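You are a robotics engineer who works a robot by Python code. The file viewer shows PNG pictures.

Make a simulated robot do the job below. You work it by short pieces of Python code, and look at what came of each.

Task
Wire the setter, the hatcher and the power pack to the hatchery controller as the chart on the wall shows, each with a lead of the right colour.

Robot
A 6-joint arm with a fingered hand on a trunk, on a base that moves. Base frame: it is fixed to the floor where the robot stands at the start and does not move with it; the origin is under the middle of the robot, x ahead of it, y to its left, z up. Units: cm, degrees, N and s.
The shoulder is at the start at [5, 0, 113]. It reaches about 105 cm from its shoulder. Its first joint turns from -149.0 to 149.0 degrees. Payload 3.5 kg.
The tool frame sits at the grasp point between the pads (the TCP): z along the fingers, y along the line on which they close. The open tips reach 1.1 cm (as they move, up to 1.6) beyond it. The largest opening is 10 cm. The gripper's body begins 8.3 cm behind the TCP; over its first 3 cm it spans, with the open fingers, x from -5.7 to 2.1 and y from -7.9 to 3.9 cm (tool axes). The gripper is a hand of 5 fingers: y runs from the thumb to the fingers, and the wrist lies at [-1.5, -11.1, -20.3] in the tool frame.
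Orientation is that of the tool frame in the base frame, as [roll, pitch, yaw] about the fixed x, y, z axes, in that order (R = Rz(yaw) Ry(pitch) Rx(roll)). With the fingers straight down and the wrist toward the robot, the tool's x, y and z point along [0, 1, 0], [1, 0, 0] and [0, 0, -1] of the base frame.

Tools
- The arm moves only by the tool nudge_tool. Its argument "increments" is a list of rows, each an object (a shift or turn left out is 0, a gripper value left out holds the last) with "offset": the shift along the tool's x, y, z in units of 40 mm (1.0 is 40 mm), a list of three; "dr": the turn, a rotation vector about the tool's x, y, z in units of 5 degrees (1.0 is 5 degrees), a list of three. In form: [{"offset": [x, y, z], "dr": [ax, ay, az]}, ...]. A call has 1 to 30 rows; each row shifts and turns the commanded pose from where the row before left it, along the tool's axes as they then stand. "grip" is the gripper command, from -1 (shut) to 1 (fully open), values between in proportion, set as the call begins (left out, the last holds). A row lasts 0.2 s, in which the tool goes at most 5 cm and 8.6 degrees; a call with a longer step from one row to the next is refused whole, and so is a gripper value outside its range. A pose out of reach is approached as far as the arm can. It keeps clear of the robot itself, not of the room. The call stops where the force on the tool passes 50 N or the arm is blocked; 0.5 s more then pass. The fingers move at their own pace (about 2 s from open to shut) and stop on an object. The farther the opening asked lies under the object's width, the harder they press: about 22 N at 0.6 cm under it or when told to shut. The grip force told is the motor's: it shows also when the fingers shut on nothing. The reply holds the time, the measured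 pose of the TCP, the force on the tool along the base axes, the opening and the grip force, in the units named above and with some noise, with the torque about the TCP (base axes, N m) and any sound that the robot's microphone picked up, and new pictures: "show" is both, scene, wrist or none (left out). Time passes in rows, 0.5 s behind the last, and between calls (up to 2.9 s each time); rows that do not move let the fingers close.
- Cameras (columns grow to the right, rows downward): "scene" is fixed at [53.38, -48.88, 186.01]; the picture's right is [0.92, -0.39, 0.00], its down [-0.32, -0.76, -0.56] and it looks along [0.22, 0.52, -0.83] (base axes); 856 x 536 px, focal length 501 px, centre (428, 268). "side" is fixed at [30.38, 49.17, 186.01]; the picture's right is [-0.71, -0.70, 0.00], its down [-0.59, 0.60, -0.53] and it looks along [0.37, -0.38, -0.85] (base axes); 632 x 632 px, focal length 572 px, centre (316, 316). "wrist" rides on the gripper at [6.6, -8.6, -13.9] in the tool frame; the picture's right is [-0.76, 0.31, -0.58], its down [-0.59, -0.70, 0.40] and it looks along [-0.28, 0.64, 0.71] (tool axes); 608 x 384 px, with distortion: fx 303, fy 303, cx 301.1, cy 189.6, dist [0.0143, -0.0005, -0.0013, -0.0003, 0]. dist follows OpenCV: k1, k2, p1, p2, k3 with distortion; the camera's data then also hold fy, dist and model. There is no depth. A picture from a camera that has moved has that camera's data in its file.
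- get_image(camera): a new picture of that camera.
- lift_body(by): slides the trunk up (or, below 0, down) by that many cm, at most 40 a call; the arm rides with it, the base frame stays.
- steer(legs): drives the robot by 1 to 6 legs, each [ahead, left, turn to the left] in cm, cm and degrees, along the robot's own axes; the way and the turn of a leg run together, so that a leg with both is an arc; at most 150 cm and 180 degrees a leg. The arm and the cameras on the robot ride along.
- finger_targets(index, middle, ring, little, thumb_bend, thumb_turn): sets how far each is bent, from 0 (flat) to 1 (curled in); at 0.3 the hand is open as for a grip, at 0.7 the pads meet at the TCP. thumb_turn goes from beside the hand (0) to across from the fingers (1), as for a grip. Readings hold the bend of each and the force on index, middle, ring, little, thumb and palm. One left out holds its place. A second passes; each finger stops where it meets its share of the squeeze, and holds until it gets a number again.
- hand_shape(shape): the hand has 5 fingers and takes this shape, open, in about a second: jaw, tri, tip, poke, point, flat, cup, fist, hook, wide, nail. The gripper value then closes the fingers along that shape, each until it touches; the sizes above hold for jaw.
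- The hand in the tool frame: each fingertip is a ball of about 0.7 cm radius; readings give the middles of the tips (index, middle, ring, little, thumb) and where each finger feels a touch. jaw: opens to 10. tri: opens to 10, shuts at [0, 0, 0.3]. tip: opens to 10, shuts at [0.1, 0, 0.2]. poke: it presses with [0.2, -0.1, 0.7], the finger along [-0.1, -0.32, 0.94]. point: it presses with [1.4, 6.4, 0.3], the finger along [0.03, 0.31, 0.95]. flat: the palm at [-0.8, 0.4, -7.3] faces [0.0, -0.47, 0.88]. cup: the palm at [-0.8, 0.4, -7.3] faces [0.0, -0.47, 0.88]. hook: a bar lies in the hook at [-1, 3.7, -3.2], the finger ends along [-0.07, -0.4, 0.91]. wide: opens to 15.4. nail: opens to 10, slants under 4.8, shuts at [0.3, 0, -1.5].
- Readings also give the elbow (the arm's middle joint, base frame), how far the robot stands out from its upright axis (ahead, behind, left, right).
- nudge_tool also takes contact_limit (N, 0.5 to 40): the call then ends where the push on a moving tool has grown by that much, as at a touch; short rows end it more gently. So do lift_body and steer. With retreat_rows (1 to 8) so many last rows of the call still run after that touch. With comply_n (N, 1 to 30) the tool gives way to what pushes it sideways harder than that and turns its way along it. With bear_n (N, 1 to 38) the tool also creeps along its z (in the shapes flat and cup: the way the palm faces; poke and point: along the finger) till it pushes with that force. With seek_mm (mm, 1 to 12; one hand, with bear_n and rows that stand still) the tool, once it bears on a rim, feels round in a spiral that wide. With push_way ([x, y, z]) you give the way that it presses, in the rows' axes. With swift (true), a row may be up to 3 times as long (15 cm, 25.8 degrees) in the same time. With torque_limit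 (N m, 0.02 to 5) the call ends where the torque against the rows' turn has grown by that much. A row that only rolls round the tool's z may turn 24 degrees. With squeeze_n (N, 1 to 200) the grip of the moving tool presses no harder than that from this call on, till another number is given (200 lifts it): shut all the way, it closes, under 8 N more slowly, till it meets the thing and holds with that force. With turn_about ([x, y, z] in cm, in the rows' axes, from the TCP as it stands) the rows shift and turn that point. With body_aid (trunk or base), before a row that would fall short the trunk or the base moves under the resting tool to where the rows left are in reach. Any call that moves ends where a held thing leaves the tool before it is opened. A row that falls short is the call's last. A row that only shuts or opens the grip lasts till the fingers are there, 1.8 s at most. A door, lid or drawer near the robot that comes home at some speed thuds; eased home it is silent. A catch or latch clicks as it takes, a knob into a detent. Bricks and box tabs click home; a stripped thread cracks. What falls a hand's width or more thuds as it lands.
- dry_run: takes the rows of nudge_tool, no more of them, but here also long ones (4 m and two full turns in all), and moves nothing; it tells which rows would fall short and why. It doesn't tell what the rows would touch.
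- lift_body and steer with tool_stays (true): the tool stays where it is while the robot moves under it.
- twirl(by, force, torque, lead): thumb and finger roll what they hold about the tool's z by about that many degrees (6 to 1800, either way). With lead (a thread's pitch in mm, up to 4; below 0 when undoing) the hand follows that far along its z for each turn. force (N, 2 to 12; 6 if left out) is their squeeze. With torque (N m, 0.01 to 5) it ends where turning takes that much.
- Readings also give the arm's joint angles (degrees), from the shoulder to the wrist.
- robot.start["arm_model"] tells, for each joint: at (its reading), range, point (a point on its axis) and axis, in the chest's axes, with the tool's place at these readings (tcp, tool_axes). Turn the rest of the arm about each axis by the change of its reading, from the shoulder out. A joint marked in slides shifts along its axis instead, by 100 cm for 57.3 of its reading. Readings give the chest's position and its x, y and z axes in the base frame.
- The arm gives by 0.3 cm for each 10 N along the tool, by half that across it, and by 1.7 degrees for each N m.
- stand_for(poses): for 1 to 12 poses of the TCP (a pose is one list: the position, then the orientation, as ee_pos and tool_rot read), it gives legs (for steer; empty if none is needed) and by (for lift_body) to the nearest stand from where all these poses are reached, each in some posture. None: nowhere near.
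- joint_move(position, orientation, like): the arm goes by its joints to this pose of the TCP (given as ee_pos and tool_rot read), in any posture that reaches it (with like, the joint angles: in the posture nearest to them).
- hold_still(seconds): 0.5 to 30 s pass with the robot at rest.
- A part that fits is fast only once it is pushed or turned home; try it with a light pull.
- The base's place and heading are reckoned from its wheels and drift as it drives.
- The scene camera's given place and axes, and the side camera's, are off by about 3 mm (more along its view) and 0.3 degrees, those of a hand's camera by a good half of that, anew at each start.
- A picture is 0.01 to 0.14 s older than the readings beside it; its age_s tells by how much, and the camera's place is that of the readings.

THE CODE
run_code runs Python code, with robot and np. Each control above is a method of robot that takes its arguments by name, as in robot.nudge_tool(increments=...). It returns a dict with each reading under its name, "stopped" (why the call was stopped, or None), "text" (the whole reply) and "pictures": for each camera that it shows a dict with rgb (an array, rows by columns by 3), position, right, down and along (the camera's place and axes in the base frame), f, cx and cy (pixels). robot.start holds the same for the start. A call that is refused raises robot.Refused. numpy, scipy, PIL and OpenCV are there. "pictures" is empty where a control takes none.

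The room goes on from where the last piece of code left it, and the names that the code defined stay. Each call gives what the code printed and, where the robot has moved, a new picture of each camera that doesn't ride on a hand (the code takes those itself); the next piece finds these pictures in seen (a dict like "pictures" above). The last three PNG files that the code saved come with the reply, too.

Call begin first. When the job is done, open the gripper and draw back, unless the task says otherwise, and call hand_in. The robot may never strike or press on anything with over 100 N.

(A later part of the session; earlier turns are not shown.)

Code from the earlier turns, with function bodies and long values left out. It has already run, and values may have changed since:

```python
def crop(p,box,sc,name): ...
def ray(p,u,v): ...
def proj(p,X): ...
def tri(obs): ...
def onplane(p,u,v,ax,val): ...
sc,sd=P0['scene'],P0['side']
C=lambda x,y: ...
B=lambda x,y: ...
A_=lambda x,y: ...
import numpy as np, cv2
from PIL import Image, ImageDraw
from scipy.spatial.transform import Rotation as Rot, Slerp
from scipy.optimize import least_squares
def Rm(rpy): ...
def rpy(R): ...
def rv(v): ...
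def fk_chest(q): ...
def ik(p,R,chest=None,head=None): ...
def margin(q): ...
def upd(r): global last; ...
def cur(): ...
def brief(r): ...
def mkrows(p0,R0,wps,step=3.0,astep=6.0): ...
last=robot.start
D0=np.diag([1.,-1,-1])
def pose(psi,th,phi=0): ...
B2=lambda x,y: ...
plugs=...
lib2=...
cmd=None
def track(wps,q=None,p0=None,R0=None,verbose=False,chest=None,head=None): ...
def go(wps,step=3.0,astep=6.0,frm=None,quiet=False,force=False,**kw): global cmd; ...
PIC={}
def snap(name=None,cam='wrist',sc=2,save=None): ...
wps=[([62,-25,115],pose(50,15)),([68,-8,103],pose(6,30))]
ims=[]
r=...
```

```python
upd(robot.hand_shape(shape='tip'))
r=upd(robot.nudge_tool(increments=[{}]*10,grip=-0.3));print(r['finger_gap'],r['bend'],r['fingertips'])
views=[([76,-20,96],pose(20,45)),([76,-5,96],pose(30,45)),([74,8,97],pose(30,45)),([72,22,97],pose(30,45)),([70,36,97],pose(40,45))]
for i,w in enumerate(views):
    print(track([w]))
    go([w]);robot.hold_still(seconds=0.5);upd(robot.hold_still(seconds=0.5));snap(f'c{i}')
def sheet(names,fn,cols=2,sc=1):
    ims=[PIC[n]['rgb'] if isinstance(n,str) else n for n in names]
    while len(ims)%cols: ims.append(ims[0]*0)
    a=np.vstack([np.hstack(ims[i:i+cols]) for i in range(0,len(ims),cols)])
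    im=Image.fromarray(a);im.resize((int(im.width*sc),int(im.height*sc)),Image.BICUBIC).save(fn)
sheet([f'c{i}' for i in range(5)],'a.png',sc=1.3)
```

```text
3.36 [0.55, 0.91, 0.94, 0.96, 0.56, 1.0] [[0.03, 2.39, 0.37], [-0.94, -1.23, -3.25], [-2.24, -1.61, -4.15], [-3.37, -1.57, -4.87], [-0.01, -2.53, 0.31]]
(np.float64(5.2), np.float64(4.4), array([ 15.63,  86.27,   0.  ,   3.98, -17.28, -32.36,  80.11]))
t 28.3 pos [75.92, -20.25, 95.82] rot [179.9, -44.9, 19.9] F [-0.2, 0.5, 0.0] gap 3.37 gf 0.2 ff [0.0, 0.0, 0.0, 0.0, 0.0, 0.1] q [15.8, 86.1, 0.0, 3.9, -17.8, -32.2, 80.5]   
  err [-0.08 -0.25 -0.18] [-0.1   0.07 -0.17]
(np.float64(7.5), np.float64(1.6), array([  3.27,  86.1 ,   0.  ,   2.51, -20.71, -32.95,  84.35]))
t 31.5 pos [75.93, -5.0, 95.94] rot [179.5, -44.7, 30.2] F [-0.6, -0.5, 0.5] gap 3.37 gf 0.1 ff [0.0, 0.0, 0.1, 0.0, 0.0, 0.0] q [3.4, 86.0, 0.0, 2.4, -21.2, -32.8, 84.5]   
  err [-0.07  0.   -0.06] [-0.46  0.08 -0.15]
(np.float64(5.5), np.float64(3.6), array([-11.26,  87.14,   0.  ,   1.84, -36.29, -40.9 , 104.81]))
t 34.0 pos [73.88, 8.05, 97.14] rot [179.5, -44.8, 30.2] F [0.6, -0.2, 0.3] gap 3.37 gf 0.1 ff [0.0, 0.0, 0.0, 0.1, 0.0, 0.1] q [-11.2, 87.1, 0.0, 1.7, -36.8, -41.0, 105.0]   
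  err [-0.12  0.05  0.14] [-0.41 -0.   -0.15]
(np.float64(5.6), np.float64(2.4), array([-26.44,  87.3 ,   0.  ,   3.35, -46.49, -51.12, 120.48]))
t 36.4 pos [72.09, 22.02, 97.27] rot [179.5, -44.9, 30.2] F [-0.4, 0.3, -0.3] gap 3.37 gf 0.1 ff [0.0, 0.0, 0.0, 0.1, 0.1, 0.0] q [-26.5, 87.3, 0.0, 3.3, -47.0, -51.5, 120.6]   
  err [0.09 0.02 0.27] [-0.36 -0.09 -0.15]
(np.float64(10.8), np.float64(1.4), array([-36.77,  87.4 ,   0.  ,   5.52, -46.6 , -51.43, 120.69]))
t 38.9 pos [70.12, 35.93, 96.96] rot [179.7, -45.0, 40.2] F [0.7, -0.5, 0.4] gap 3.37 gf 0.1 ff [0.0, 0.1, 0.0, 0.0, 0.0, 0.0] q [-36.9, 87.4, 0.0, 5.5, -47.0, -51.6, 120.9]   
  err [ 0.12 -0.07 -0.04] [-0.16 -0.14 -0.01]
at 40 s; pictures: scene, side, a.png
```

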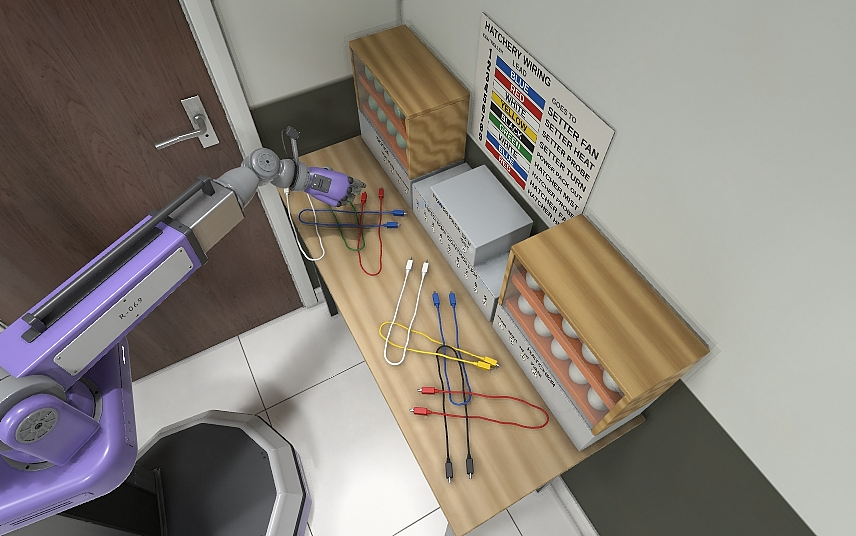

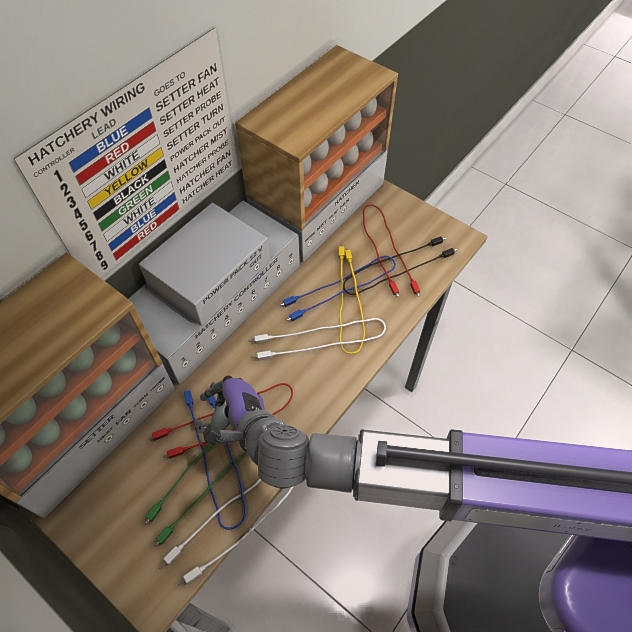

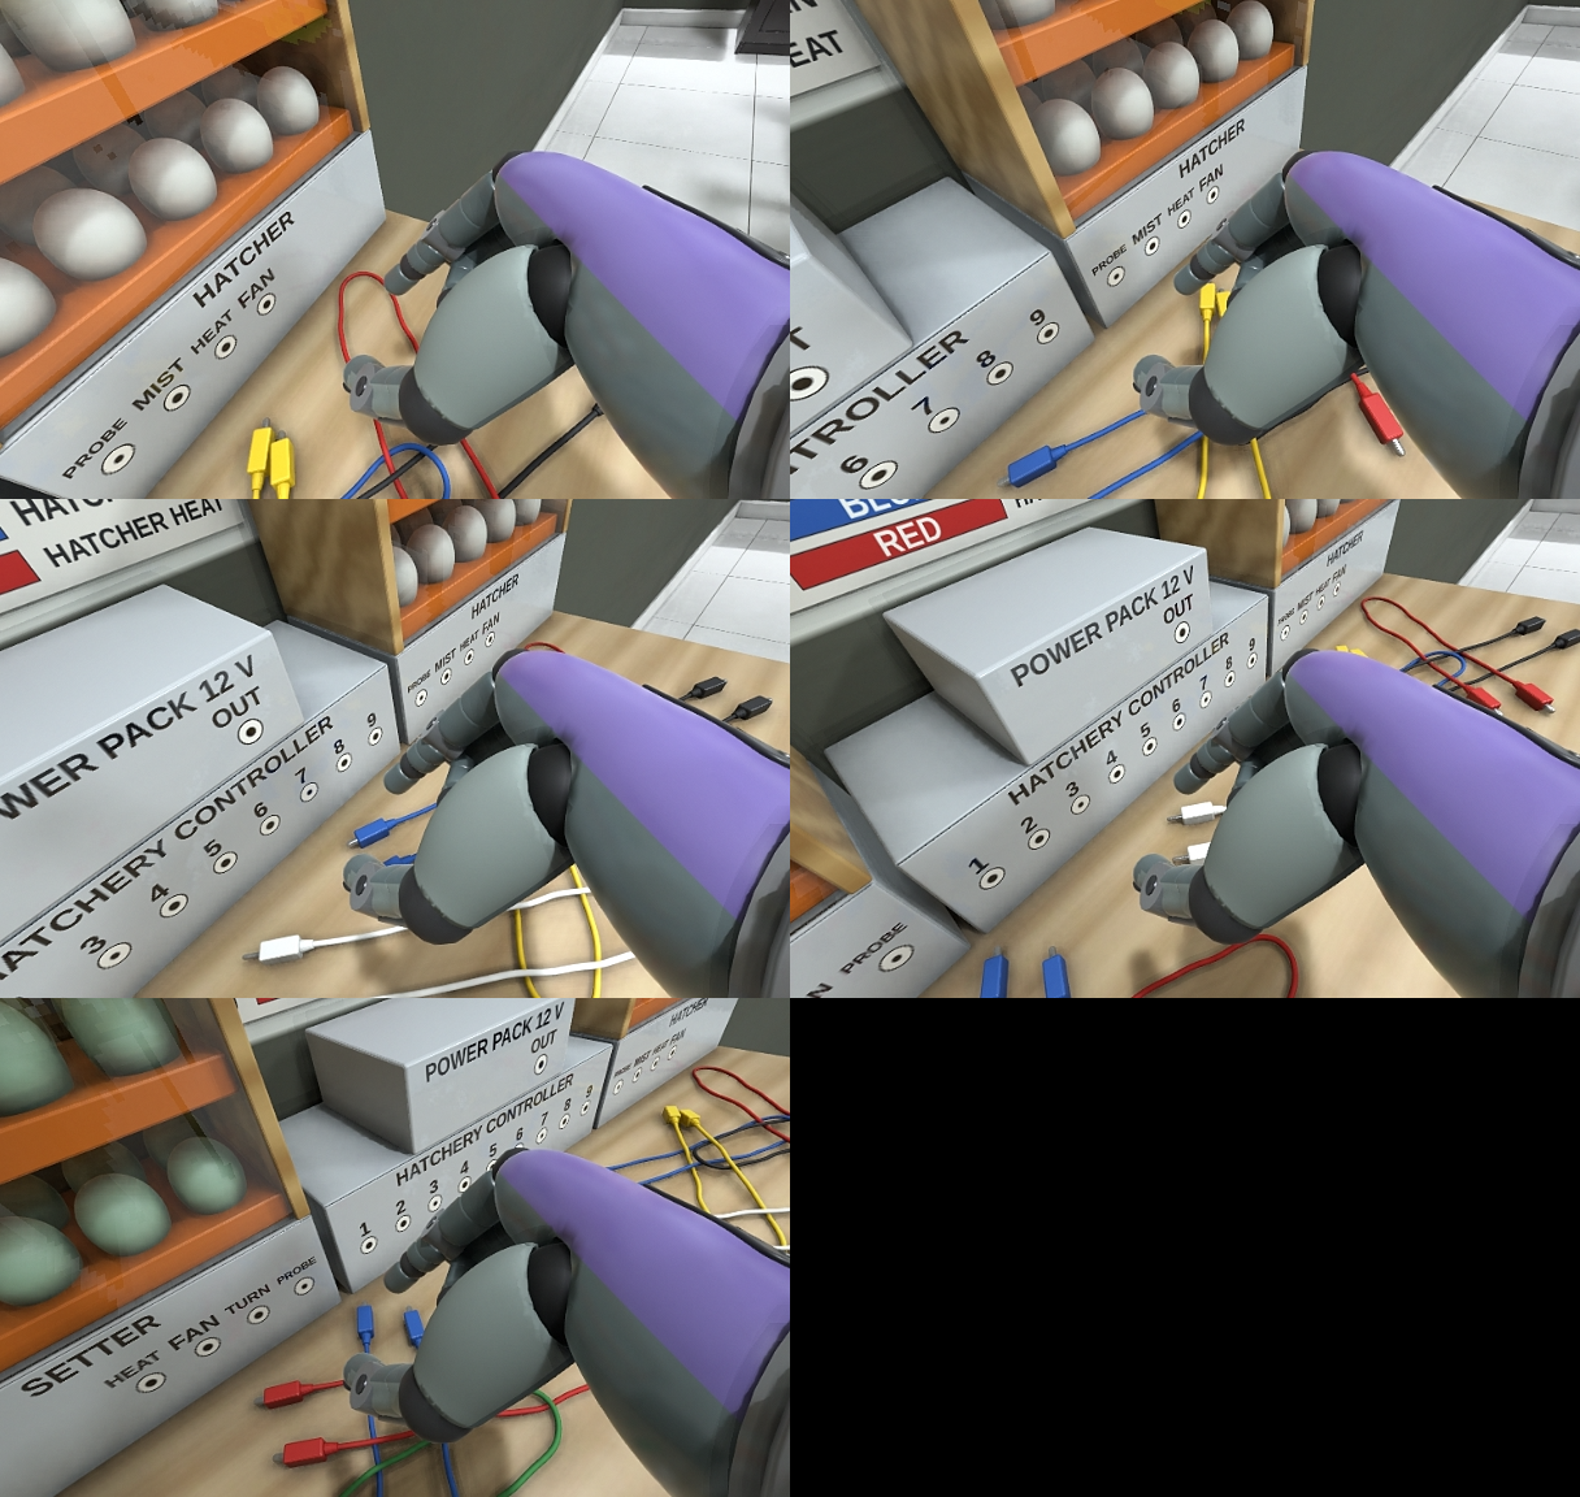

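```python
views=[([68,44,94],pose(40,30)),([73,38,94],pose(15,35)),([75,26,93],pose(10,35)),([76,14,93],pose(6,30)),([78,2,93],pose(6,35,15)),([80,-12,93],pose(6,35)),([74,-8,93],pose(55,25)),([72,10,93],pose(55,20))]
for i,w in enumerate(views):
    go([w],quiet=True);upd(robot.hold_still(seconds=0.7));snap(f'c{i+5}')
sheet([f'c{i}' for i in range(5,13)],'a.png',sc=1.2)
ang=6.2
def frame(a): 
    a=np.radians(a);return np.array([np.cos(a),np.sin(a),0]),np.array([-np.sin(a),np.cos(a),0])
N,U=frame(ang);Z=np.array([0,0,1.])
def rect(p,c,e1,e2,w,h,res):
    a=(np.arange(int(w*res))+.5)/res-w/2;b=(np.arange(int(h*res))+.5)/res-h/2
    X=np.array(c)[None,None]+a[None,:,None]*e1+b[:,None,None]*e2
    uv=proj(p,X.reshape(-1,3)).reshape(len(b),len(a),2).astype(np.float32)
    return cv2.remap(p['rgb'],uv[...,0],uv[...,1],cv2.INTER_CUBIC)
c5=np.array([85.85,14.85,88.1])
ims=[rect(PIC[n],c5+[0,0,2],-U,-Z,80,16,18) for n in ('c1','c2','c3','c4')]
Image.fromarray(np.vstack(ims)).save('b.png')
p=PIC['c7'];print({k:v for k,v in p.items() if k!='rgb'})
```

```text
{'position': array([ 70.99,  34.04, 107.92]), 'right': array([-0.89, -0.46,  0.04]), 'down': array([-0.37,  0.65, -0.66]), 'along': array([ 0.28, -0.6 , -0.75]), 'f': 303.0, 'cx': 301.1, 'cy': 189.6, 'fy': 303.0, 'dist': array([ 0.01, -0.  , -0.  , -0.  ,  0.  ]), 'model': 'radial', 'age_s': 0.048, 'ee': (array([74.91, 25.98, 92.84]), array([[ 0.81,  0.17,  0.57],
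       [ 0.14, -0.99,  0.1 ],
       [ 0.57, -0.  , -0.82]])), 'tips': array([[ 0.03,  2.39,  0.37],
       [-0.94, -1.23, -3.25],
       [-2.24, -1.61, -4.15],
       [-3.37, -1.57, -4.87],
       [-0.01, -2.53,  0.31]])}
at 58 s; pictures: scene, side, a.png, b.png
```

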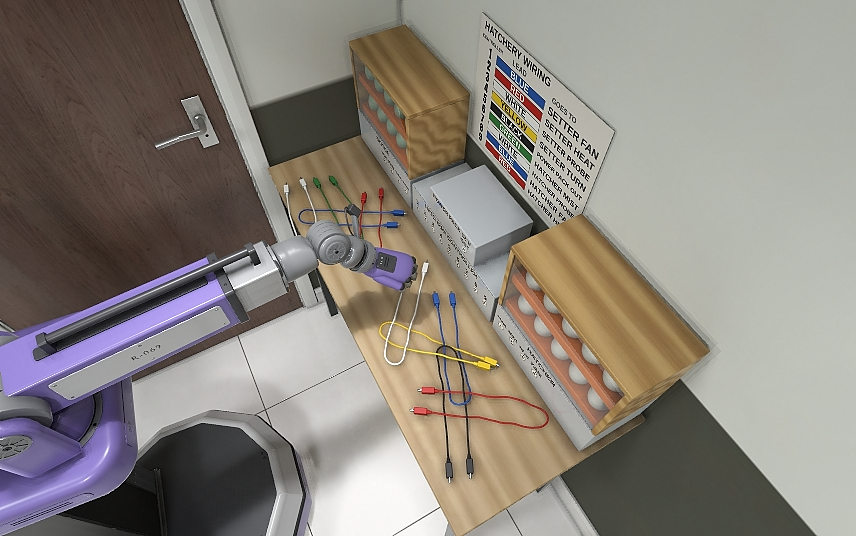

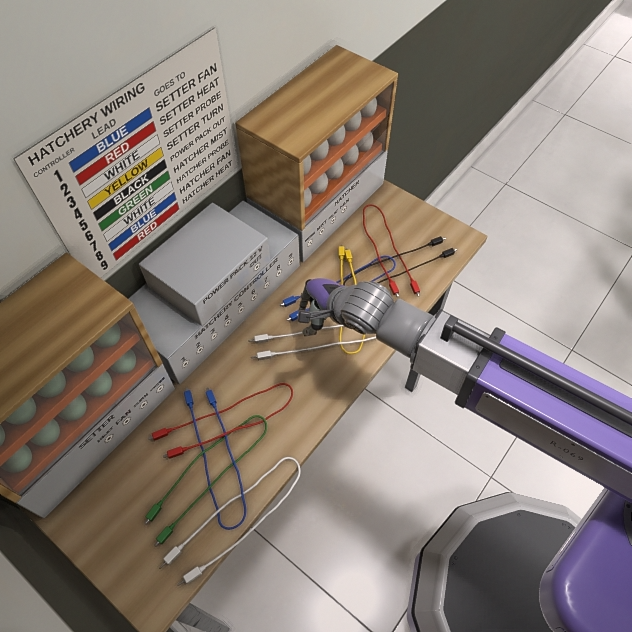

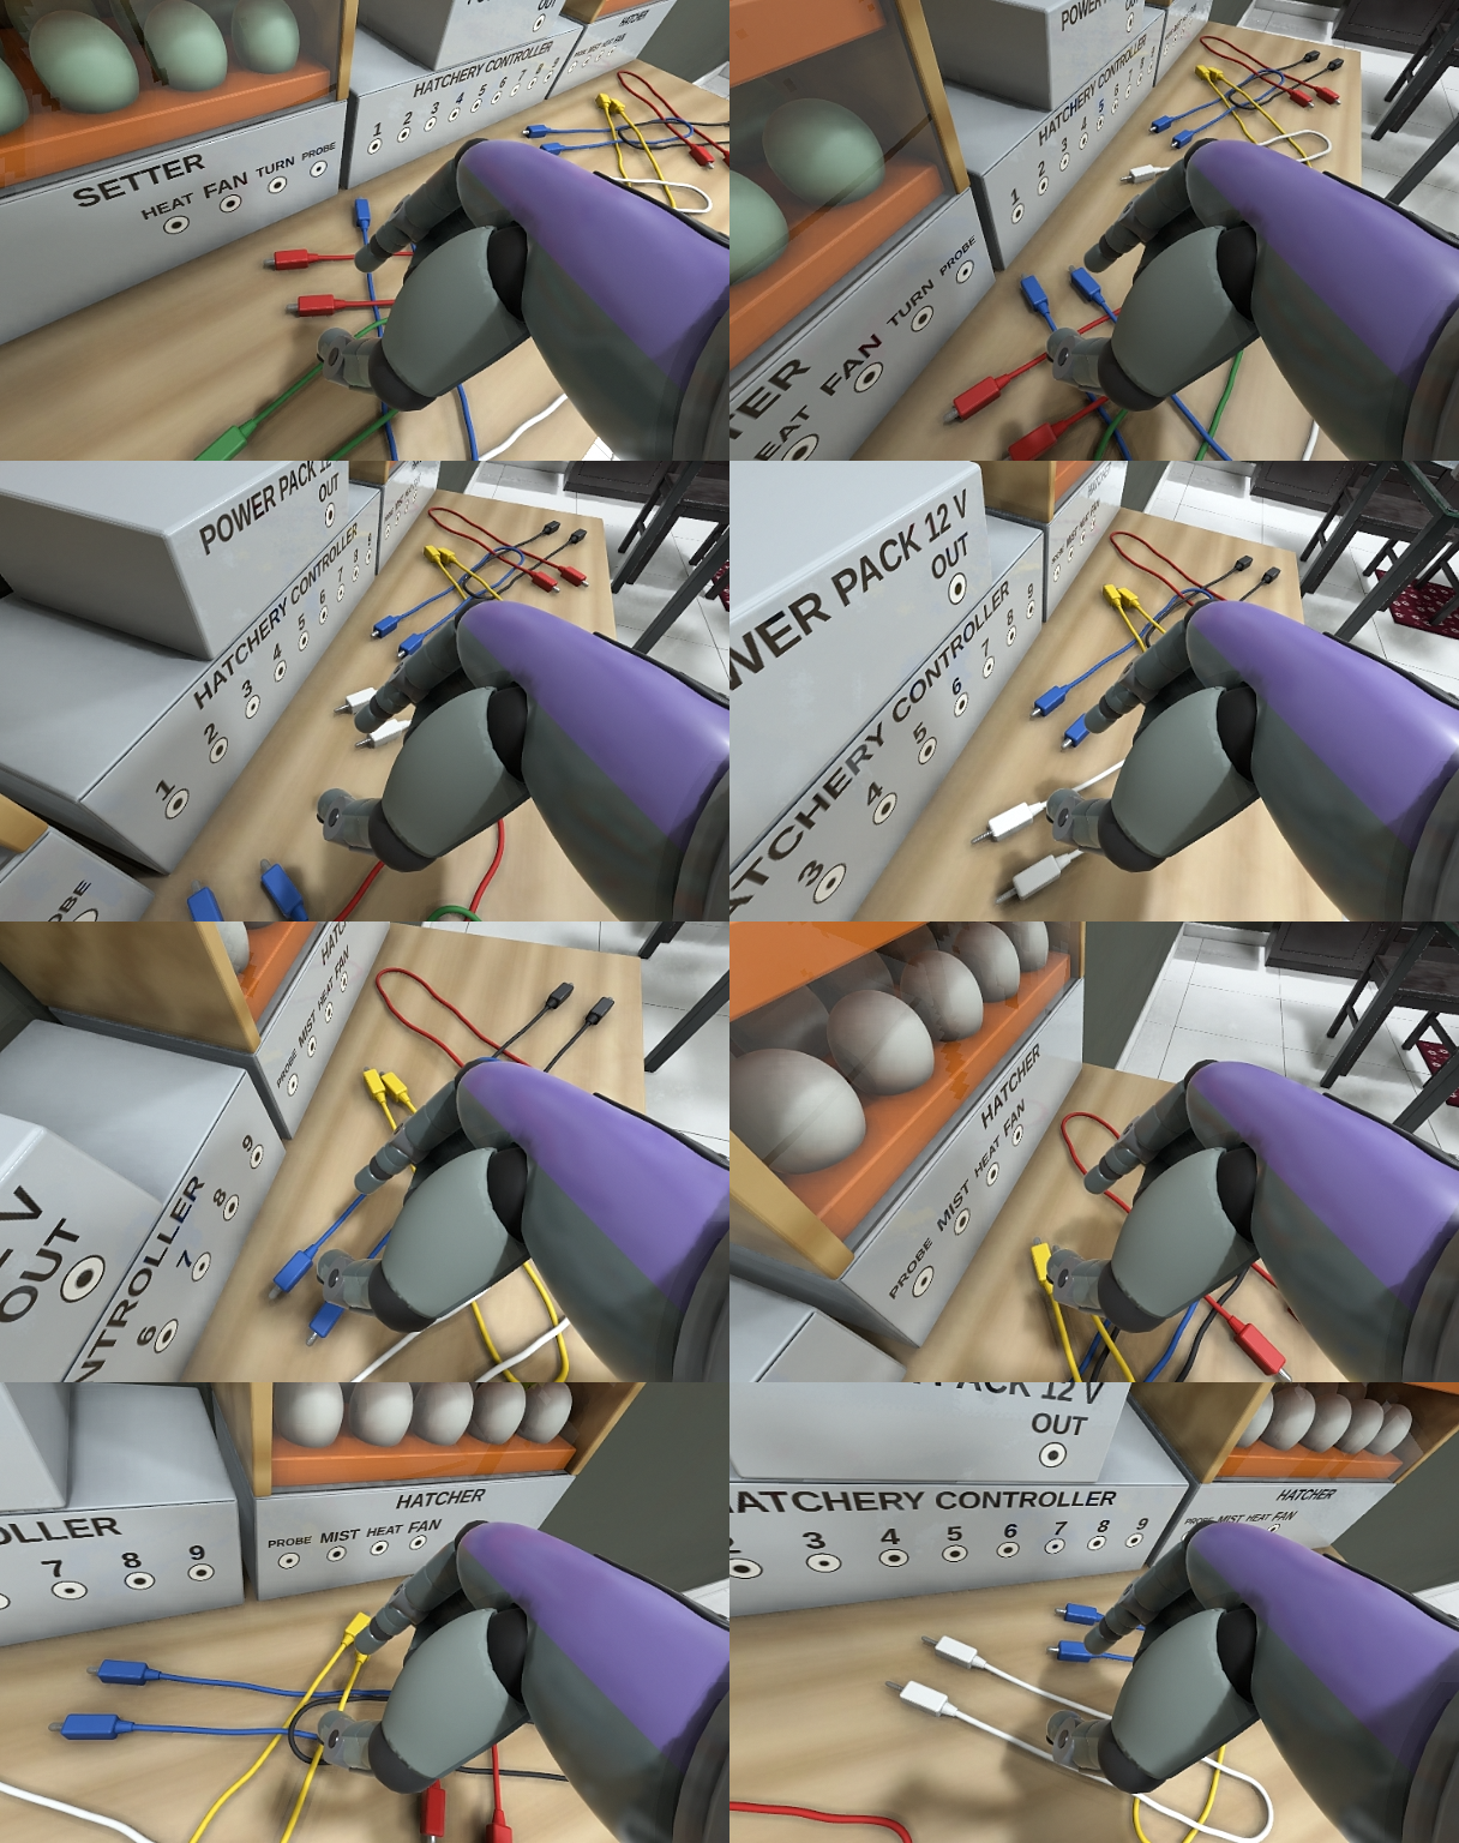

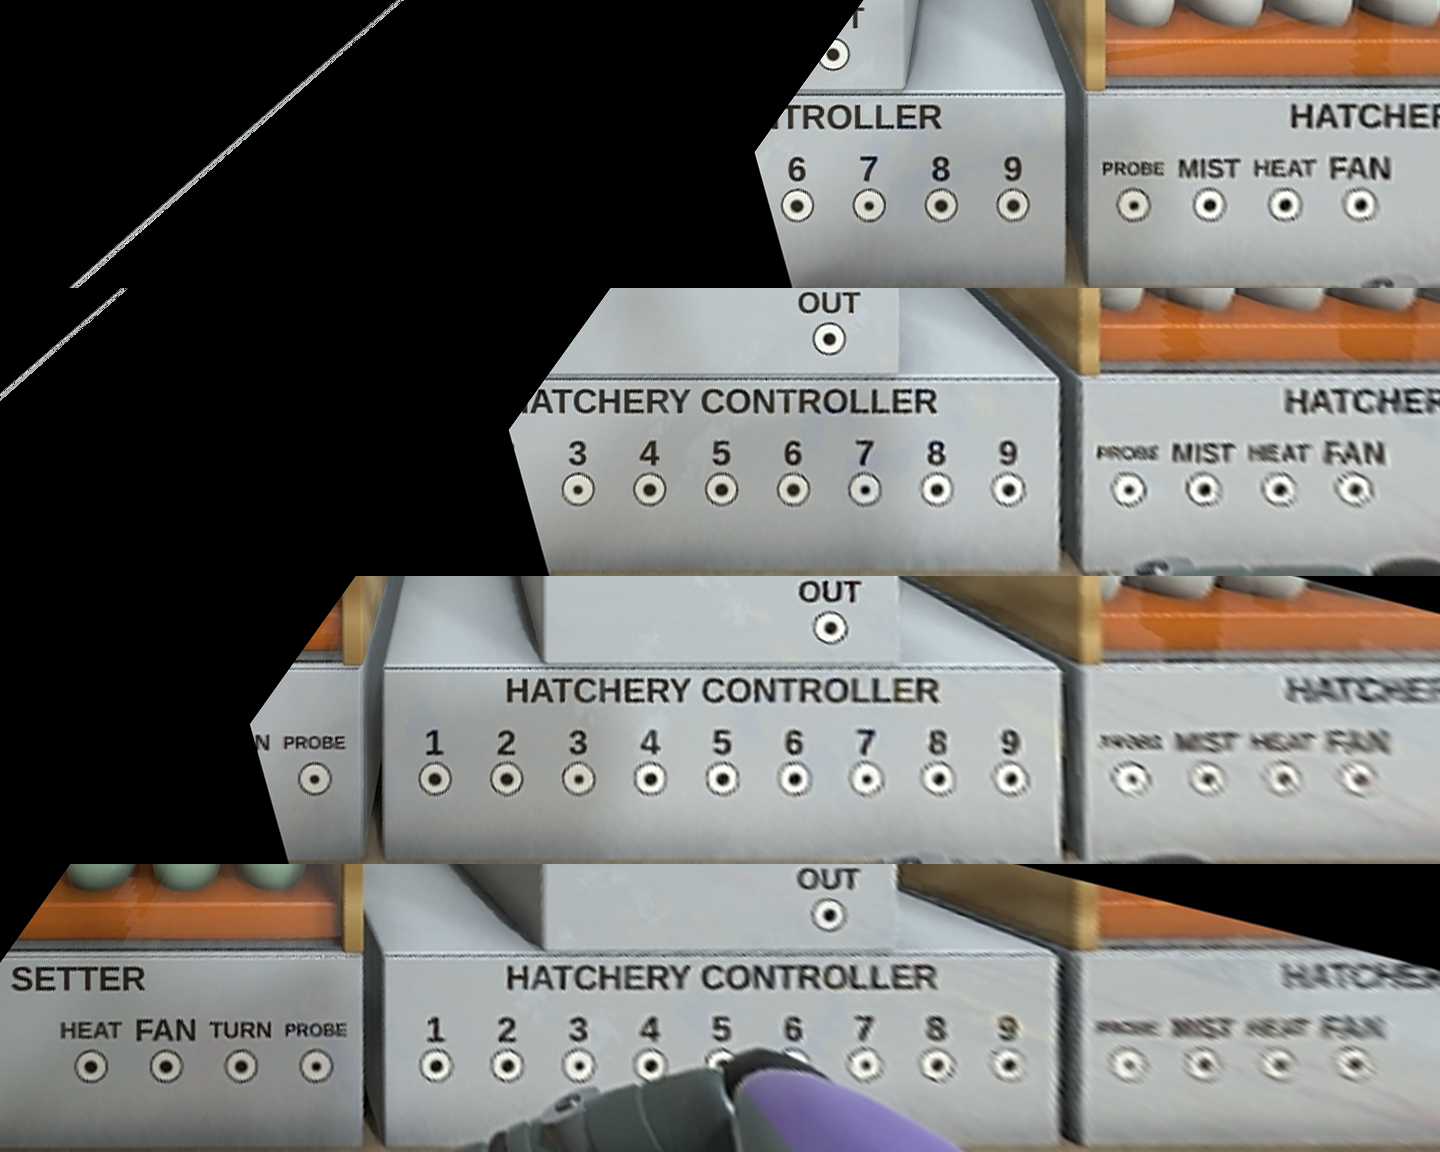

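```python
JU={f'c{k}':((k-5)*4.,0) for k in range(1,10)}
JU.update({'hPROBE':(22.7,0),'hMIST':(26.9,0),'hHEAT':(31.1,0),'hFAN':(35.3,0),'sPROBE':(-22.7,0),'sTURN':(-26.9,0),'sFAN':(-31.1,0),'sHEAT':(-35.3,0),'OUT':(6.0,8.4)})
c5=np.array([85.85,14.8,87.0])
def jack(n): return c5-U*JU[n][0]+Z*JU[n][1]
RES=30
def templ(rh):
    a=(np.arange(66)+.5)/RES-1.1;r=np.hypot(a[None],a[:,None])
    t=np.where(r<rh,40,np.where(r<.8,225,np.where(r<.9,70,170))).astype(np.float32)
    return cv2.GaussianBlur(t,(0,0),2.0)
def findjack(p,n,sr=.8):
    X=jack(n);uv=proj(p,X)[0]
    if (X-p['position'])@p['along']<3: return None
    h,w=p['rgb'].shape[:2]
    if not(8<uv[0]<w-8 and 8<uv[1]<h-8): return None
    W=2.2+2*sr
    im=cv2.cvtColor(rect(p,X,-U,-Z,W,W,RES),cv2.COLOR_RGB2GRAY).astype(np.float32)
    m=cv2.matchTemplate(im,templ(.25 if n in('c3','c7','hPROBE','sPROBE') else .35),cv2.TM_CCOEFF_NORMED)
    j,i=np.unravel_index(m.argmax(),m.shape)
    if not(0<i<m.shape[1]-1 and 0<j<m.shape[0]-1): return None
    sub=lambda a,b,c:(a-c)/(2*(a-2*b+c))
    di=i+sub(*m[j,i-1:i+2])+33;dj=j+sub(*m[j-1:j+2,i])+33
    Y=X-U*(di/RES-W/2)-Z*(dj/RES-W/2)
    return proj(p,Y)[0],float(m.max()),Y
obs=[]
for k,p in PIC.items():
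    for n in JU:
        if np.linalg.norm(jack(n)-p['position'])>45: continue
        f=findjack(p,n)
        if f and f[1]>.7: obs.append((k,n,f[0]))
print(len(obs))
# mount consistency
for k in ('c0','c5','c9'):
    p=PIC[k];e,R=p['ee'];print(R.T@(p['position']-e),(R.T@np.stack([p['right'],p['down'],p['along']],1)).round(4).ravel().tolist())
def corr(p,x):
    q=dict(p);M=np.stack([p['right'],p['down'],p['along']],1)
    q['position']=p['position']+M@x[:3];M=M@rv(x[3:6]);q['right'],q['down'],q['along']=M.T
    return q
names=list(JU)
def res(x,det=False):
    n_,u_=frame(x[9]);out=[]
    for k,n,uv in obs:
        i=names.index(n);grp={'c':0,'h':1,'s':2,'O':3}[n[0]]
        off=np.zeros(3) if grp==0 else x[10+3*(grp-1):13+3*(grp-1)]
        X=x[6:9]-u_*(JU[n][0]+off[0])+Z*(JU[n][1]+off[1])+n_*off[2]
        out.append(proj(corr(PIC[k],x),X)[0]-uv)
    out=np.array(out)
    if det: return out
    return np.r_[out.ravel(),x[:3]/.3*.5,x[3:6]/.3*.5]
x0=np.r_[np.zeros(6),c5,6.2,np.zeros(9)]
sol=least_squares(res,x0,loss='soft_l1',f_scale=.7);print(sol.x)
d=res(sol.x,True);print('rms',np.sqrt((d**2).mean()))
for k in PIC:
    m=[i for i,o in enumerate(obs) if o[0]==k];print(k,len(m),d[m].mean(0),d[m].std(0))
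```

```text
114
[  6.52  -8.61 -13.87] [-0.7572, -0.5887, -0.2833, 0.307, -0.7034, 0.641, -0.5767, 0.3984, 0.7132]
[  6.55  -8.62 -13.87] [-0.7565, -0.5886, -0.2848, 0.3056, -0.7034, 0.6417, -0.578, 0.3985, 0.7121]
[  6.42  -8.46 -13.76] [-0.7584, -0.5862, -0.2848, 0.3029, -0.704, 0.6424, -0.577, 0.401, 0.7114]
[-0.28  0.27 -0.    0.05  0.17  0.19 85.95 14.86 86.61  5.93  0.07 -0.1   0.1  -0.01 -0.02 -0.01  0.   -0.01  0.02]
rms 0.6239414744326433
v1 6 [ 0.02 -0.24] [0.14 0.24]
c0 4 [-0.59  0.65] [0.07 0.03]
c1 8 [-0.26  0.2 ] [0.39 0.24]
c2 11 [ 1.71 -0.31] [0.63 0.28]
c3 11 [ 0.4  -0.39] [0.29 0.25]
c4 9 [-0.7  -0.11] [0.25 0.06]
c5 8 [-0.26  0.37] [0.02 0.15]
c6 10 [ 0.59 -0.44] [0.08 0.07]
c7 10 [0.04 1.12] [0.08 0.12]
c8 9 [-0.56 -0.16] [0.2  0.14]
c9 9 [-0.47  0.28] [0.47 0.1 ]
c10 4 [ 0.51 -0.47] [0.39 0.46]
c11 7 [0.21 0.06] [0.27 0.15]
c12 8 [-0.16  0.  ] [0.19 0.2 ]
at 58 s; pictures: none, as the robot has not moved
```

```python
XC=sol.x[:6].copy();c5=sol.x[6:9].copy();ang=sol.x[9];N,U=frame(ang)
for k in PIC: PIC[k]=corr(PIC[k],XC)
_snap0=snap
def snap(name=None,cam='wrist',sc=2,save=None):
    p=_snap0(None,cam,sc,save)
    if cam=='wrist': p=corr(p,XC)
    if name: PIC[name]=p
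    return p
X_,Y_=np.array([1.,0,0]),np.array([0,1.,0])
def grid(im,c,w,h,res,lab=True):
    im=Image.fromarray(im);d=ImageDraw.Draw(im)
    for y in range(int(np.ceil(c[1]-w/2)),int(c[1]+w/2)+1):
        u=(c[1]+w/2-y)*res;d.line([u,0,u,8],fill=(0,0,0));d.text((u+2,8),str(y),fill=(0,0,0))
    for x in range(int(np.ceil(c[0]-h/2)),int(c[0]+h/2)+1):
        v=(c[0]+h/2-x)*res;d.line([0,v,8,v],fill=(0,0,0));d.text((9,v-5),str(x),fill=(0,0,0))
    return np.array(im)
def top(p,c,w=12,h=12,res=40): return grid(rect(p,c,-Y_,-X_,w,h,res),c,w,h,res)
sheet([top(PIC[k],[78,16,83.0]) for k in('c12','c8','c2')]+[top(PIC[k],[80.5,5.5,83.0]) for k in('c11','c9','c8')],'a.png',cols=3)
crop(PIC['c12'],(110,190,250,300),8,'b.png')
crop(PIC['c11'],(20,210,160,320),8,'c.png')
```

```text
at 58 s; pictures: a.png, b.png, c.png
```

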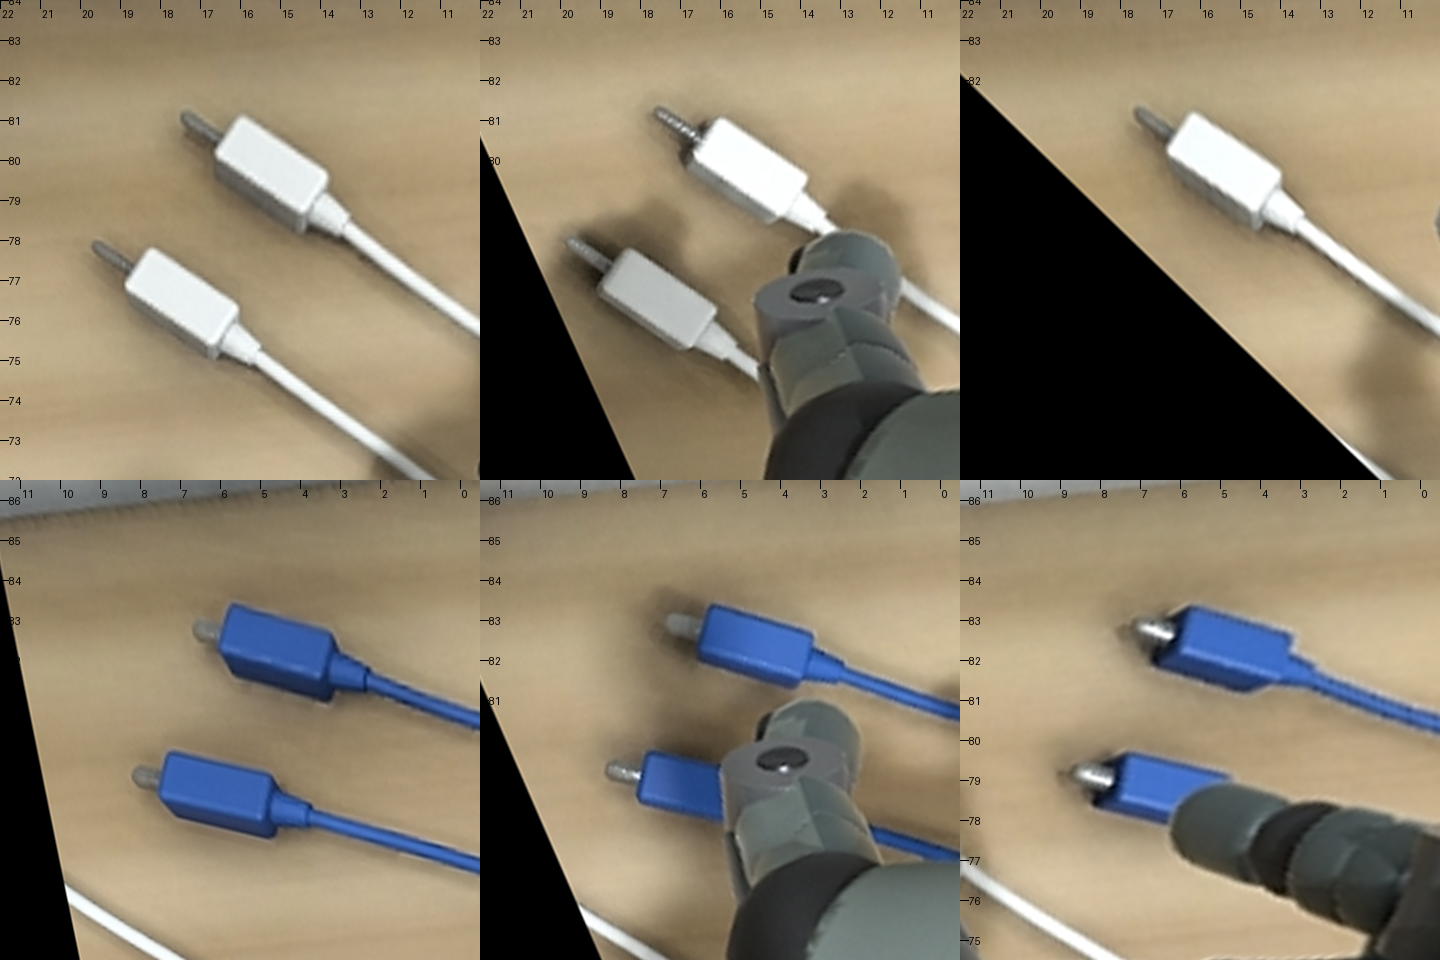

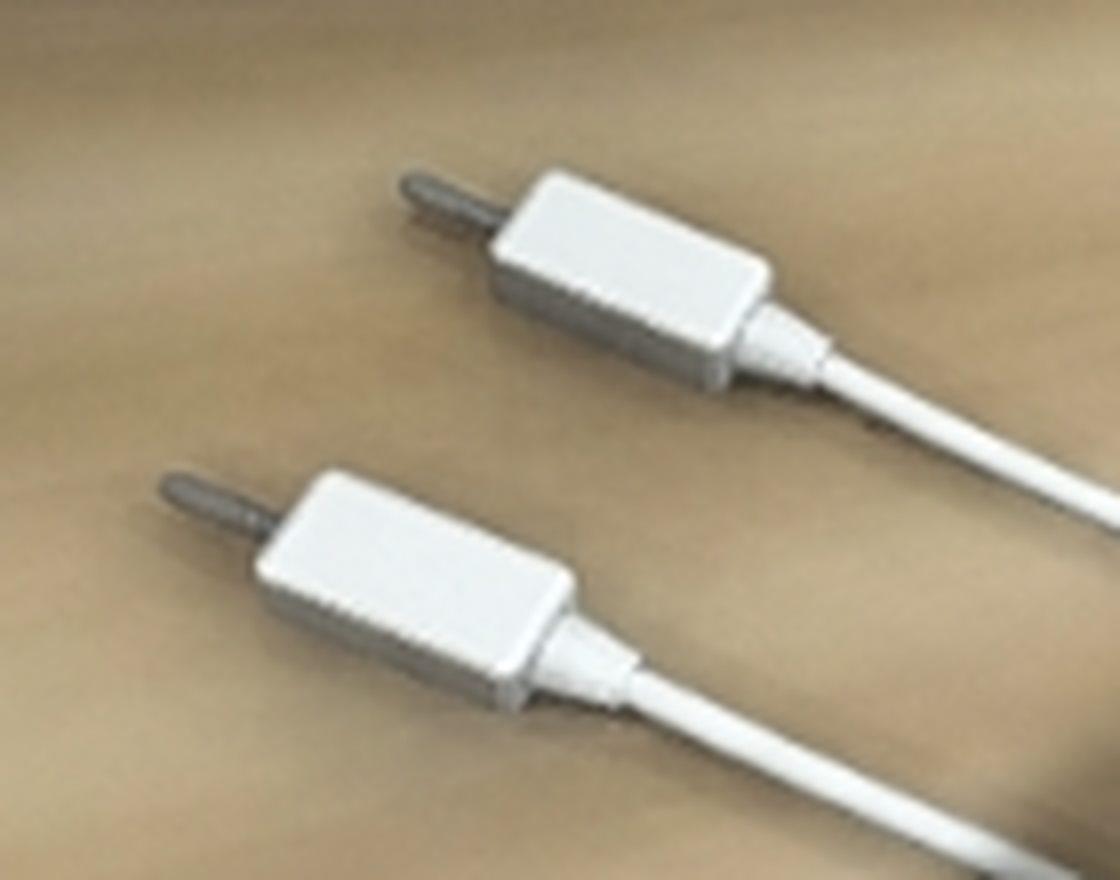

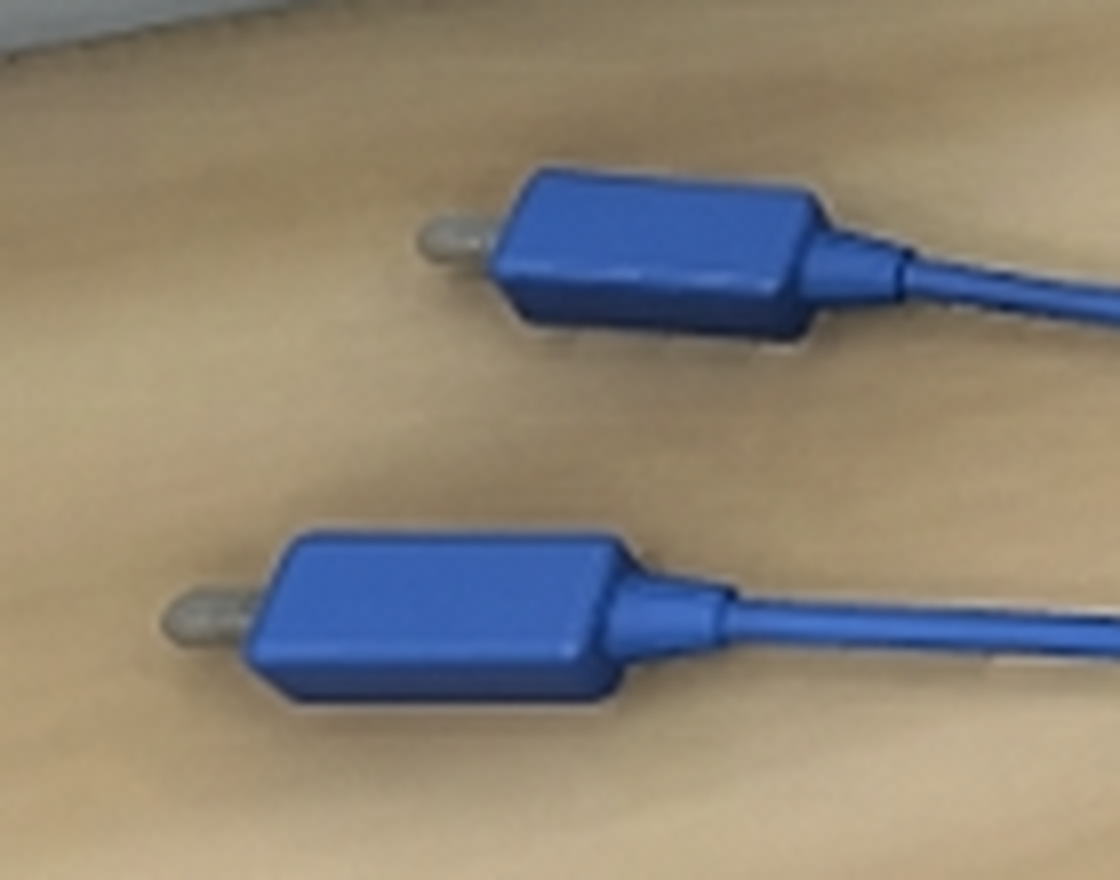

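```python
from scipy.optimize import minimize
from scipy.ndimage import map_coordinates, gaussian_filter
import itertools
def boxpts(L,W,H,r=.12):
    c=np.array(list(itertools.product([-1,1],repeat=3)),float)
    dirs=[np.array(d,float) for d in itertools.product([0,1,2],repeat=3) if any(d)]
    dirs=np.array([d/np.linalg.norm(d) for d in dirs])
    return np.vstack([s*(np.array([L,W,H])/2-r+r*dirs) for s in c])
def cylpts(x0,r0,x1,r1,n=16):
    a=np.linspace(0,2*np.pi,n,endpoint=False)
    return np.vstack([np.stack([np.full(n,x),r*np.cos(a),r*np.sin(a)],1) for x,r in((x0,r0),(x1,r1))])
def sdf_poly(uv,G):
    h=cv2.convexHull(uv.astype(np.float32),returnPoints=False)[:,0];h=uv[h]
    e=np.roll(h,-1,0)-h;l=np.linalg.norm(e,axis=1);k=l>1e-3;h=h[k];e=e[k]/l[k,None]
    n=np.stack([e[:,1],-e[:,0]],1)
    if ((h.mean(0)-h)*n).sum()>0: n=-n
    return (G@n.T-(h*n).sum(1)).max(1)
def softmask(rgb,col):
    f=rgb.astype(float);r,g,b=f[...,0],f[...,1],f[...,2];s=r+g+b+30
    if col=='b': return np.clip(((b-r)/s+.12)/.38,0,1)
    if col=='r': return np.clip(((r-g)/s-.09)/.32,0,1)
    if col=='g': return np.clip(((g-r)/s+.06)/.26,0,1)
    if col=='y': return np.clip(((g+r-2*b)/s-.25)/.42,0,1)
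    if col=='w': return np.clip(((b-r)/s+.13)/.12,0,1)
def window(p,c,rad=2.4):
    uv=proj(p,c)[0];R=rad*p['f']/((np.array(c)-p['position'])@p['along'])
    h,w=p['rgb'].shape[:2]
    u,v=np.meshgrid(np.arange(max(0,int(uv[0]-R)),min(w,int(uv[0]+R))),np.arange(max(0,int(uv[1]-R)),min(h,int(uv[1]+R))))
    G=np.stack([u.ravel(),v.ravel()],1);return G[np.hypot(*(G-uv).T)<R]
def silres(p,G,m,c,R,dims):
    L,W,H=dims
    d=sdf_poly(proj(p,c+boxpts(L,W,H)@R.T),G)
    d=np.minimum(d,sdf_poly(proj(p,c+cylpts(-L/2,.45,-L/2-1.0,.3)@R.T),G))
    d=np.minimum(d,sdf_poly(proj(p,c+cylpts(-L/2,.17,-L/2-2.5,.17)@R.T),G))
    return 1/(1+np.exp(np.clip(d/.45,-30,30)))-m
def fitmulti(views,col,c0,psi0):
    D=[]
    for k in views:
        p=PIC[k];G=window(p,c0,2.3);D.append((p,G.astype(float),softmask(p['rgb'],col)[G[:,1],G[:,0]]))
    f=lambda x:np.concatenate([silres(p,G,m,x[:3],rv([0,0,x[3]]),x[4:7]) for p,G,m in D])
    s=least_squares(f,np.r_[c0,psi0,2.7,1.3,1.1],x_scale=[1,1,1,20,1,1,1],diff_step=None,jac='3-point')
    return s.x,s.cost
print(fitmulti(['c11','c9','c8','c1','c7'],'b',np.array([82.3,4.6,82.5]),72))
print(fitmulti(['c11','c7'],'b',np.array([78.7,6.3,82.5]),78))
print(fitmulti(['c4','c5','c6'],'r',np.array([77.9,42.4,82.5]),67))
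print(fitmulti(['c4','c6','c3'],'b',np.array([79.8,34,82.5]),-25))
print(fitmulti(['c12','c8','c2'],'w',np.array([79.8,15.2,82.5]),55))
```

```text
(array([82.41,  4.59, 82.62, 72.96,  2.75,  1.26,  1.18]), np.float64(39.35725139157377))
(array([78.78,  6.07, 82.69, 76.73,  2.71,  1.22,  1.26]), np.float64(36.3571749657358))
(array([78.34, 42.74, 82.4 , 68.19,  2.69,  1.21,  1.12]), np.float64(25.03406840056769))
(array([ 80.18,  34.3 ,  82.59, -26.77,   2.7 ,   1.24,   1.3 ]), np.float64(16.896787360170983))
(array([79.76, 15.34, 82.88, 54.7 ,  2.92,  1.16,  1.59]), np.float64(109.84065840943018))
at 58 s; pictures: none, as the robot has not moved
```

```python
go(([66,15,108],pose(45,30)),quiet=True)
Tp=np.array([68,33,135.]);d=Tp-sd['position'];d/=np.linalg.norm(d)
xx=-d;zz=np.array([.71,.7,0]);zz-=xx*(zz@xx);zz/=np.linalg.norm(zz);RA=np.stack([xx,np.cross(zz,xx),zz],1)
RB=RA@rv([0,0,-90])
print(RB[:,1],ik(Tp,RA),ik(Tp,RB))
w=[([68,24,122],pose(45,50)),(Tp,RA)]
print(track(w),track(w+[(Tp,RB)]))
for g in(-0.5,-0.6,-0.7,-0.75):
    r=upd(robot.nudge_tool(increments=[{}]*8,grip=g));print(g,r['finger_gap'],r['gripper_force'],r['bend'],r['fingertips'],r['finger forces'])
```

```text
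[-0.58  0.25  0.78] [array([-26.75, 101.52,   0.  ,   2.31,  19.23,  20.48,  43.1 ]), array([ -26.75,  101.52,    0.  ,    2.31, -160.77,  -20.48, -136.9 ])] [array([-12.93,  99.88,   0.  ,   7.21, -52.24,  66.44,  34.32]), array([ -12.93,   99.88,    0.  ,    7.21,  127.76,  -66.44, -145.68])]
(np.float64(-51.1), np.float64(21.7), array([ -26.75,  101.52,    0.  ,    2.31, -160.77,  -20.48,  223.1 ])) (np.float64(-68.2), np.float64(21.7), array([ -12.93,   99.88,    0.  ,    7.21, -232.24,  -66.44,  214.32]))
-0.5 2.42 0.0 [0.58, 0.91, 0.94, 0.96, 0.6, 1.0] [[-0.13, 1.95, 0.36], [-0.94, -1.23, -3.25], [-2.36, -1.67, -4.12], [-3.37, -1.57, -4.87], [0.03, -1.94, 0.28]] [0.0, 0.0, 0.1, 0.0, 0.0, 0.1]
-0.6 1.84 0.1 [0.61, 0.91, 0.94, 0.96, 0.62, 1.0] [[0.14, 1.71, 0.39], [-0.89, -1.07, -3.25], [-2.36, -1.67, -4.12], [-3.37, -1.57, -4.87], [0.02, -1.8, 0.3]] [0.0, 0.0, 0.0, 0.0, 0.0, 0.0]
-0.7 1.49 0.0 [0.64, 0.91, 0.94, 0.96, 0.64, 1.0] [[0.12, 1.33, 0.36], [-0.9, -1.21, -3.23], [-2.45, -1.76, -3.99], [-3.43, -1.55, -4.85], [-0.03, -1.64, 0.29]] [0.0, 0.0, 0.0, 0.1, 0.1, 0.0]
-0.75 1.29 0.0 [0.64, 0.91, 0.94, 0.96, 0.65, 1.0] [[0.12, 1.33, 0.36], [-0.9, -1.21, -3.23], [-2.25, -1.71, -4.15], [-3.29, -1.54, -4.91], [0.02, -1.37, 0.35]] [0.0, 0.0, 0.0, 0.0, 0.0, 0.0]
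at 68 s; pictures: scene, side
```

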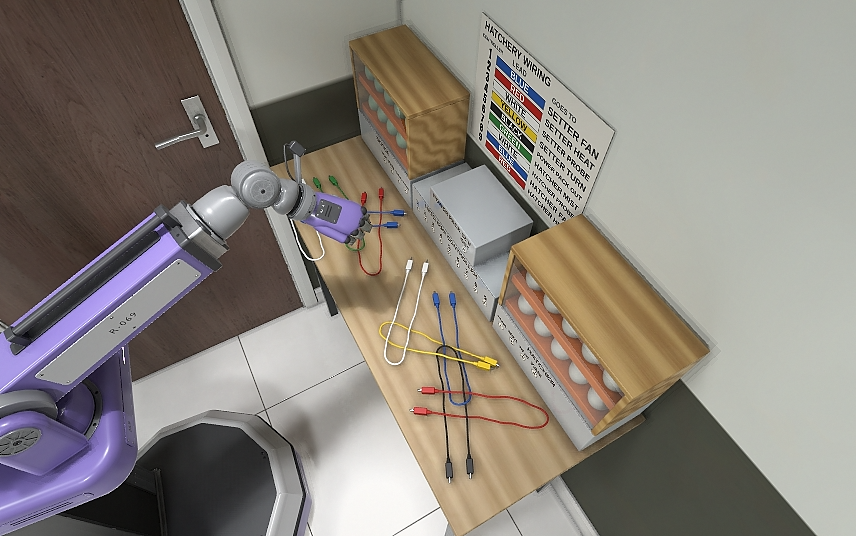

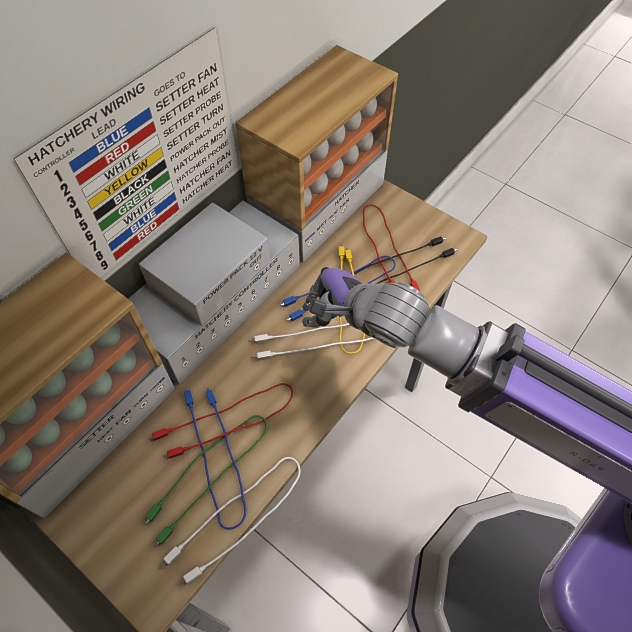

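```python
go(([66,25,130],pose(45,35)),quiet=True)
def jm(p,R,like):
    global cmd
    r=upd(robot.joint_move(position=[float(x) for x in p],orientation=[float(x) for x in rpy(R)],like=[float(x) for x in like]));cmd=(np.array(p,float),R);brief(r);return r
def ortho(p,e1,e2,c=(0,0,-6),w=26,h=26,res=26):
    e,R=p['ee'];im=Image.fromarray(rect(p,e+R@np.array(c),R@np.array(e1,float),R@np.array(e2,float),w,h,res));d=ImageDraw.Draw(im)
    c1,c2=np.dot(c,e1),np.dot(c,e2)
    for a in range(-20,21,2):
        for b in range(-20,21,2):
            u,v=(a-c1+w/2)*res,(b-c2+h/2)*res;r=3 if a==b==0 else 1
            d.ellipse([u-r,v-r,u+r,v+r],fill=(255,0,0))
    return np.array(im)
jm(Tp,RA,ik(Tp,RA)[0]);upd(robot.hold_still(seconds=.5));snap('hA','side');snap('hA2','scene')
go((Tp,RB),force=True);upd(robot.hold_still(seconds=.5));snap('hB','side');snap('hB2','scene')
sheet([ortho(PIC['hA'],(0,-1,0),(0,0,1)),ortho(PIC['hB'],(1,0,0),(0,0,1))],'a.png')
```

```text
Traceback (most recent call last):
  File "code13", line 14, in <module>
    jm(Tp,RA,ik(Tp,RA)[0]);upd(robot.hold_still(seconds=.5));snap('hA','side');snap('hA2','scene')
    ~~^^^^^^^^^^^^^^^^^^^^
  File "code13", line 5, in jm
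    r=upd(robot.joint_move(position=[float(x) for x in p],orientation=[float(x) for x in rpy(R)],like=[float(x) for x in like]));cmd=(np.array(p,float),R);brief(r);return r
          ~~~~~~~~~~~~~~~~^^^^^^^^^^^^^^^^^^^^^^^^^^^^^^^^^^^^^^^^^^^^^^^^^^^^^^^^^^^^^^^^^^^^^^^^^^^^^^^^^^^^^^^^^^^^^^^^^^^^^
Refused: it found no way there; nothing moved
at 70 s; pictures: scene, side
```

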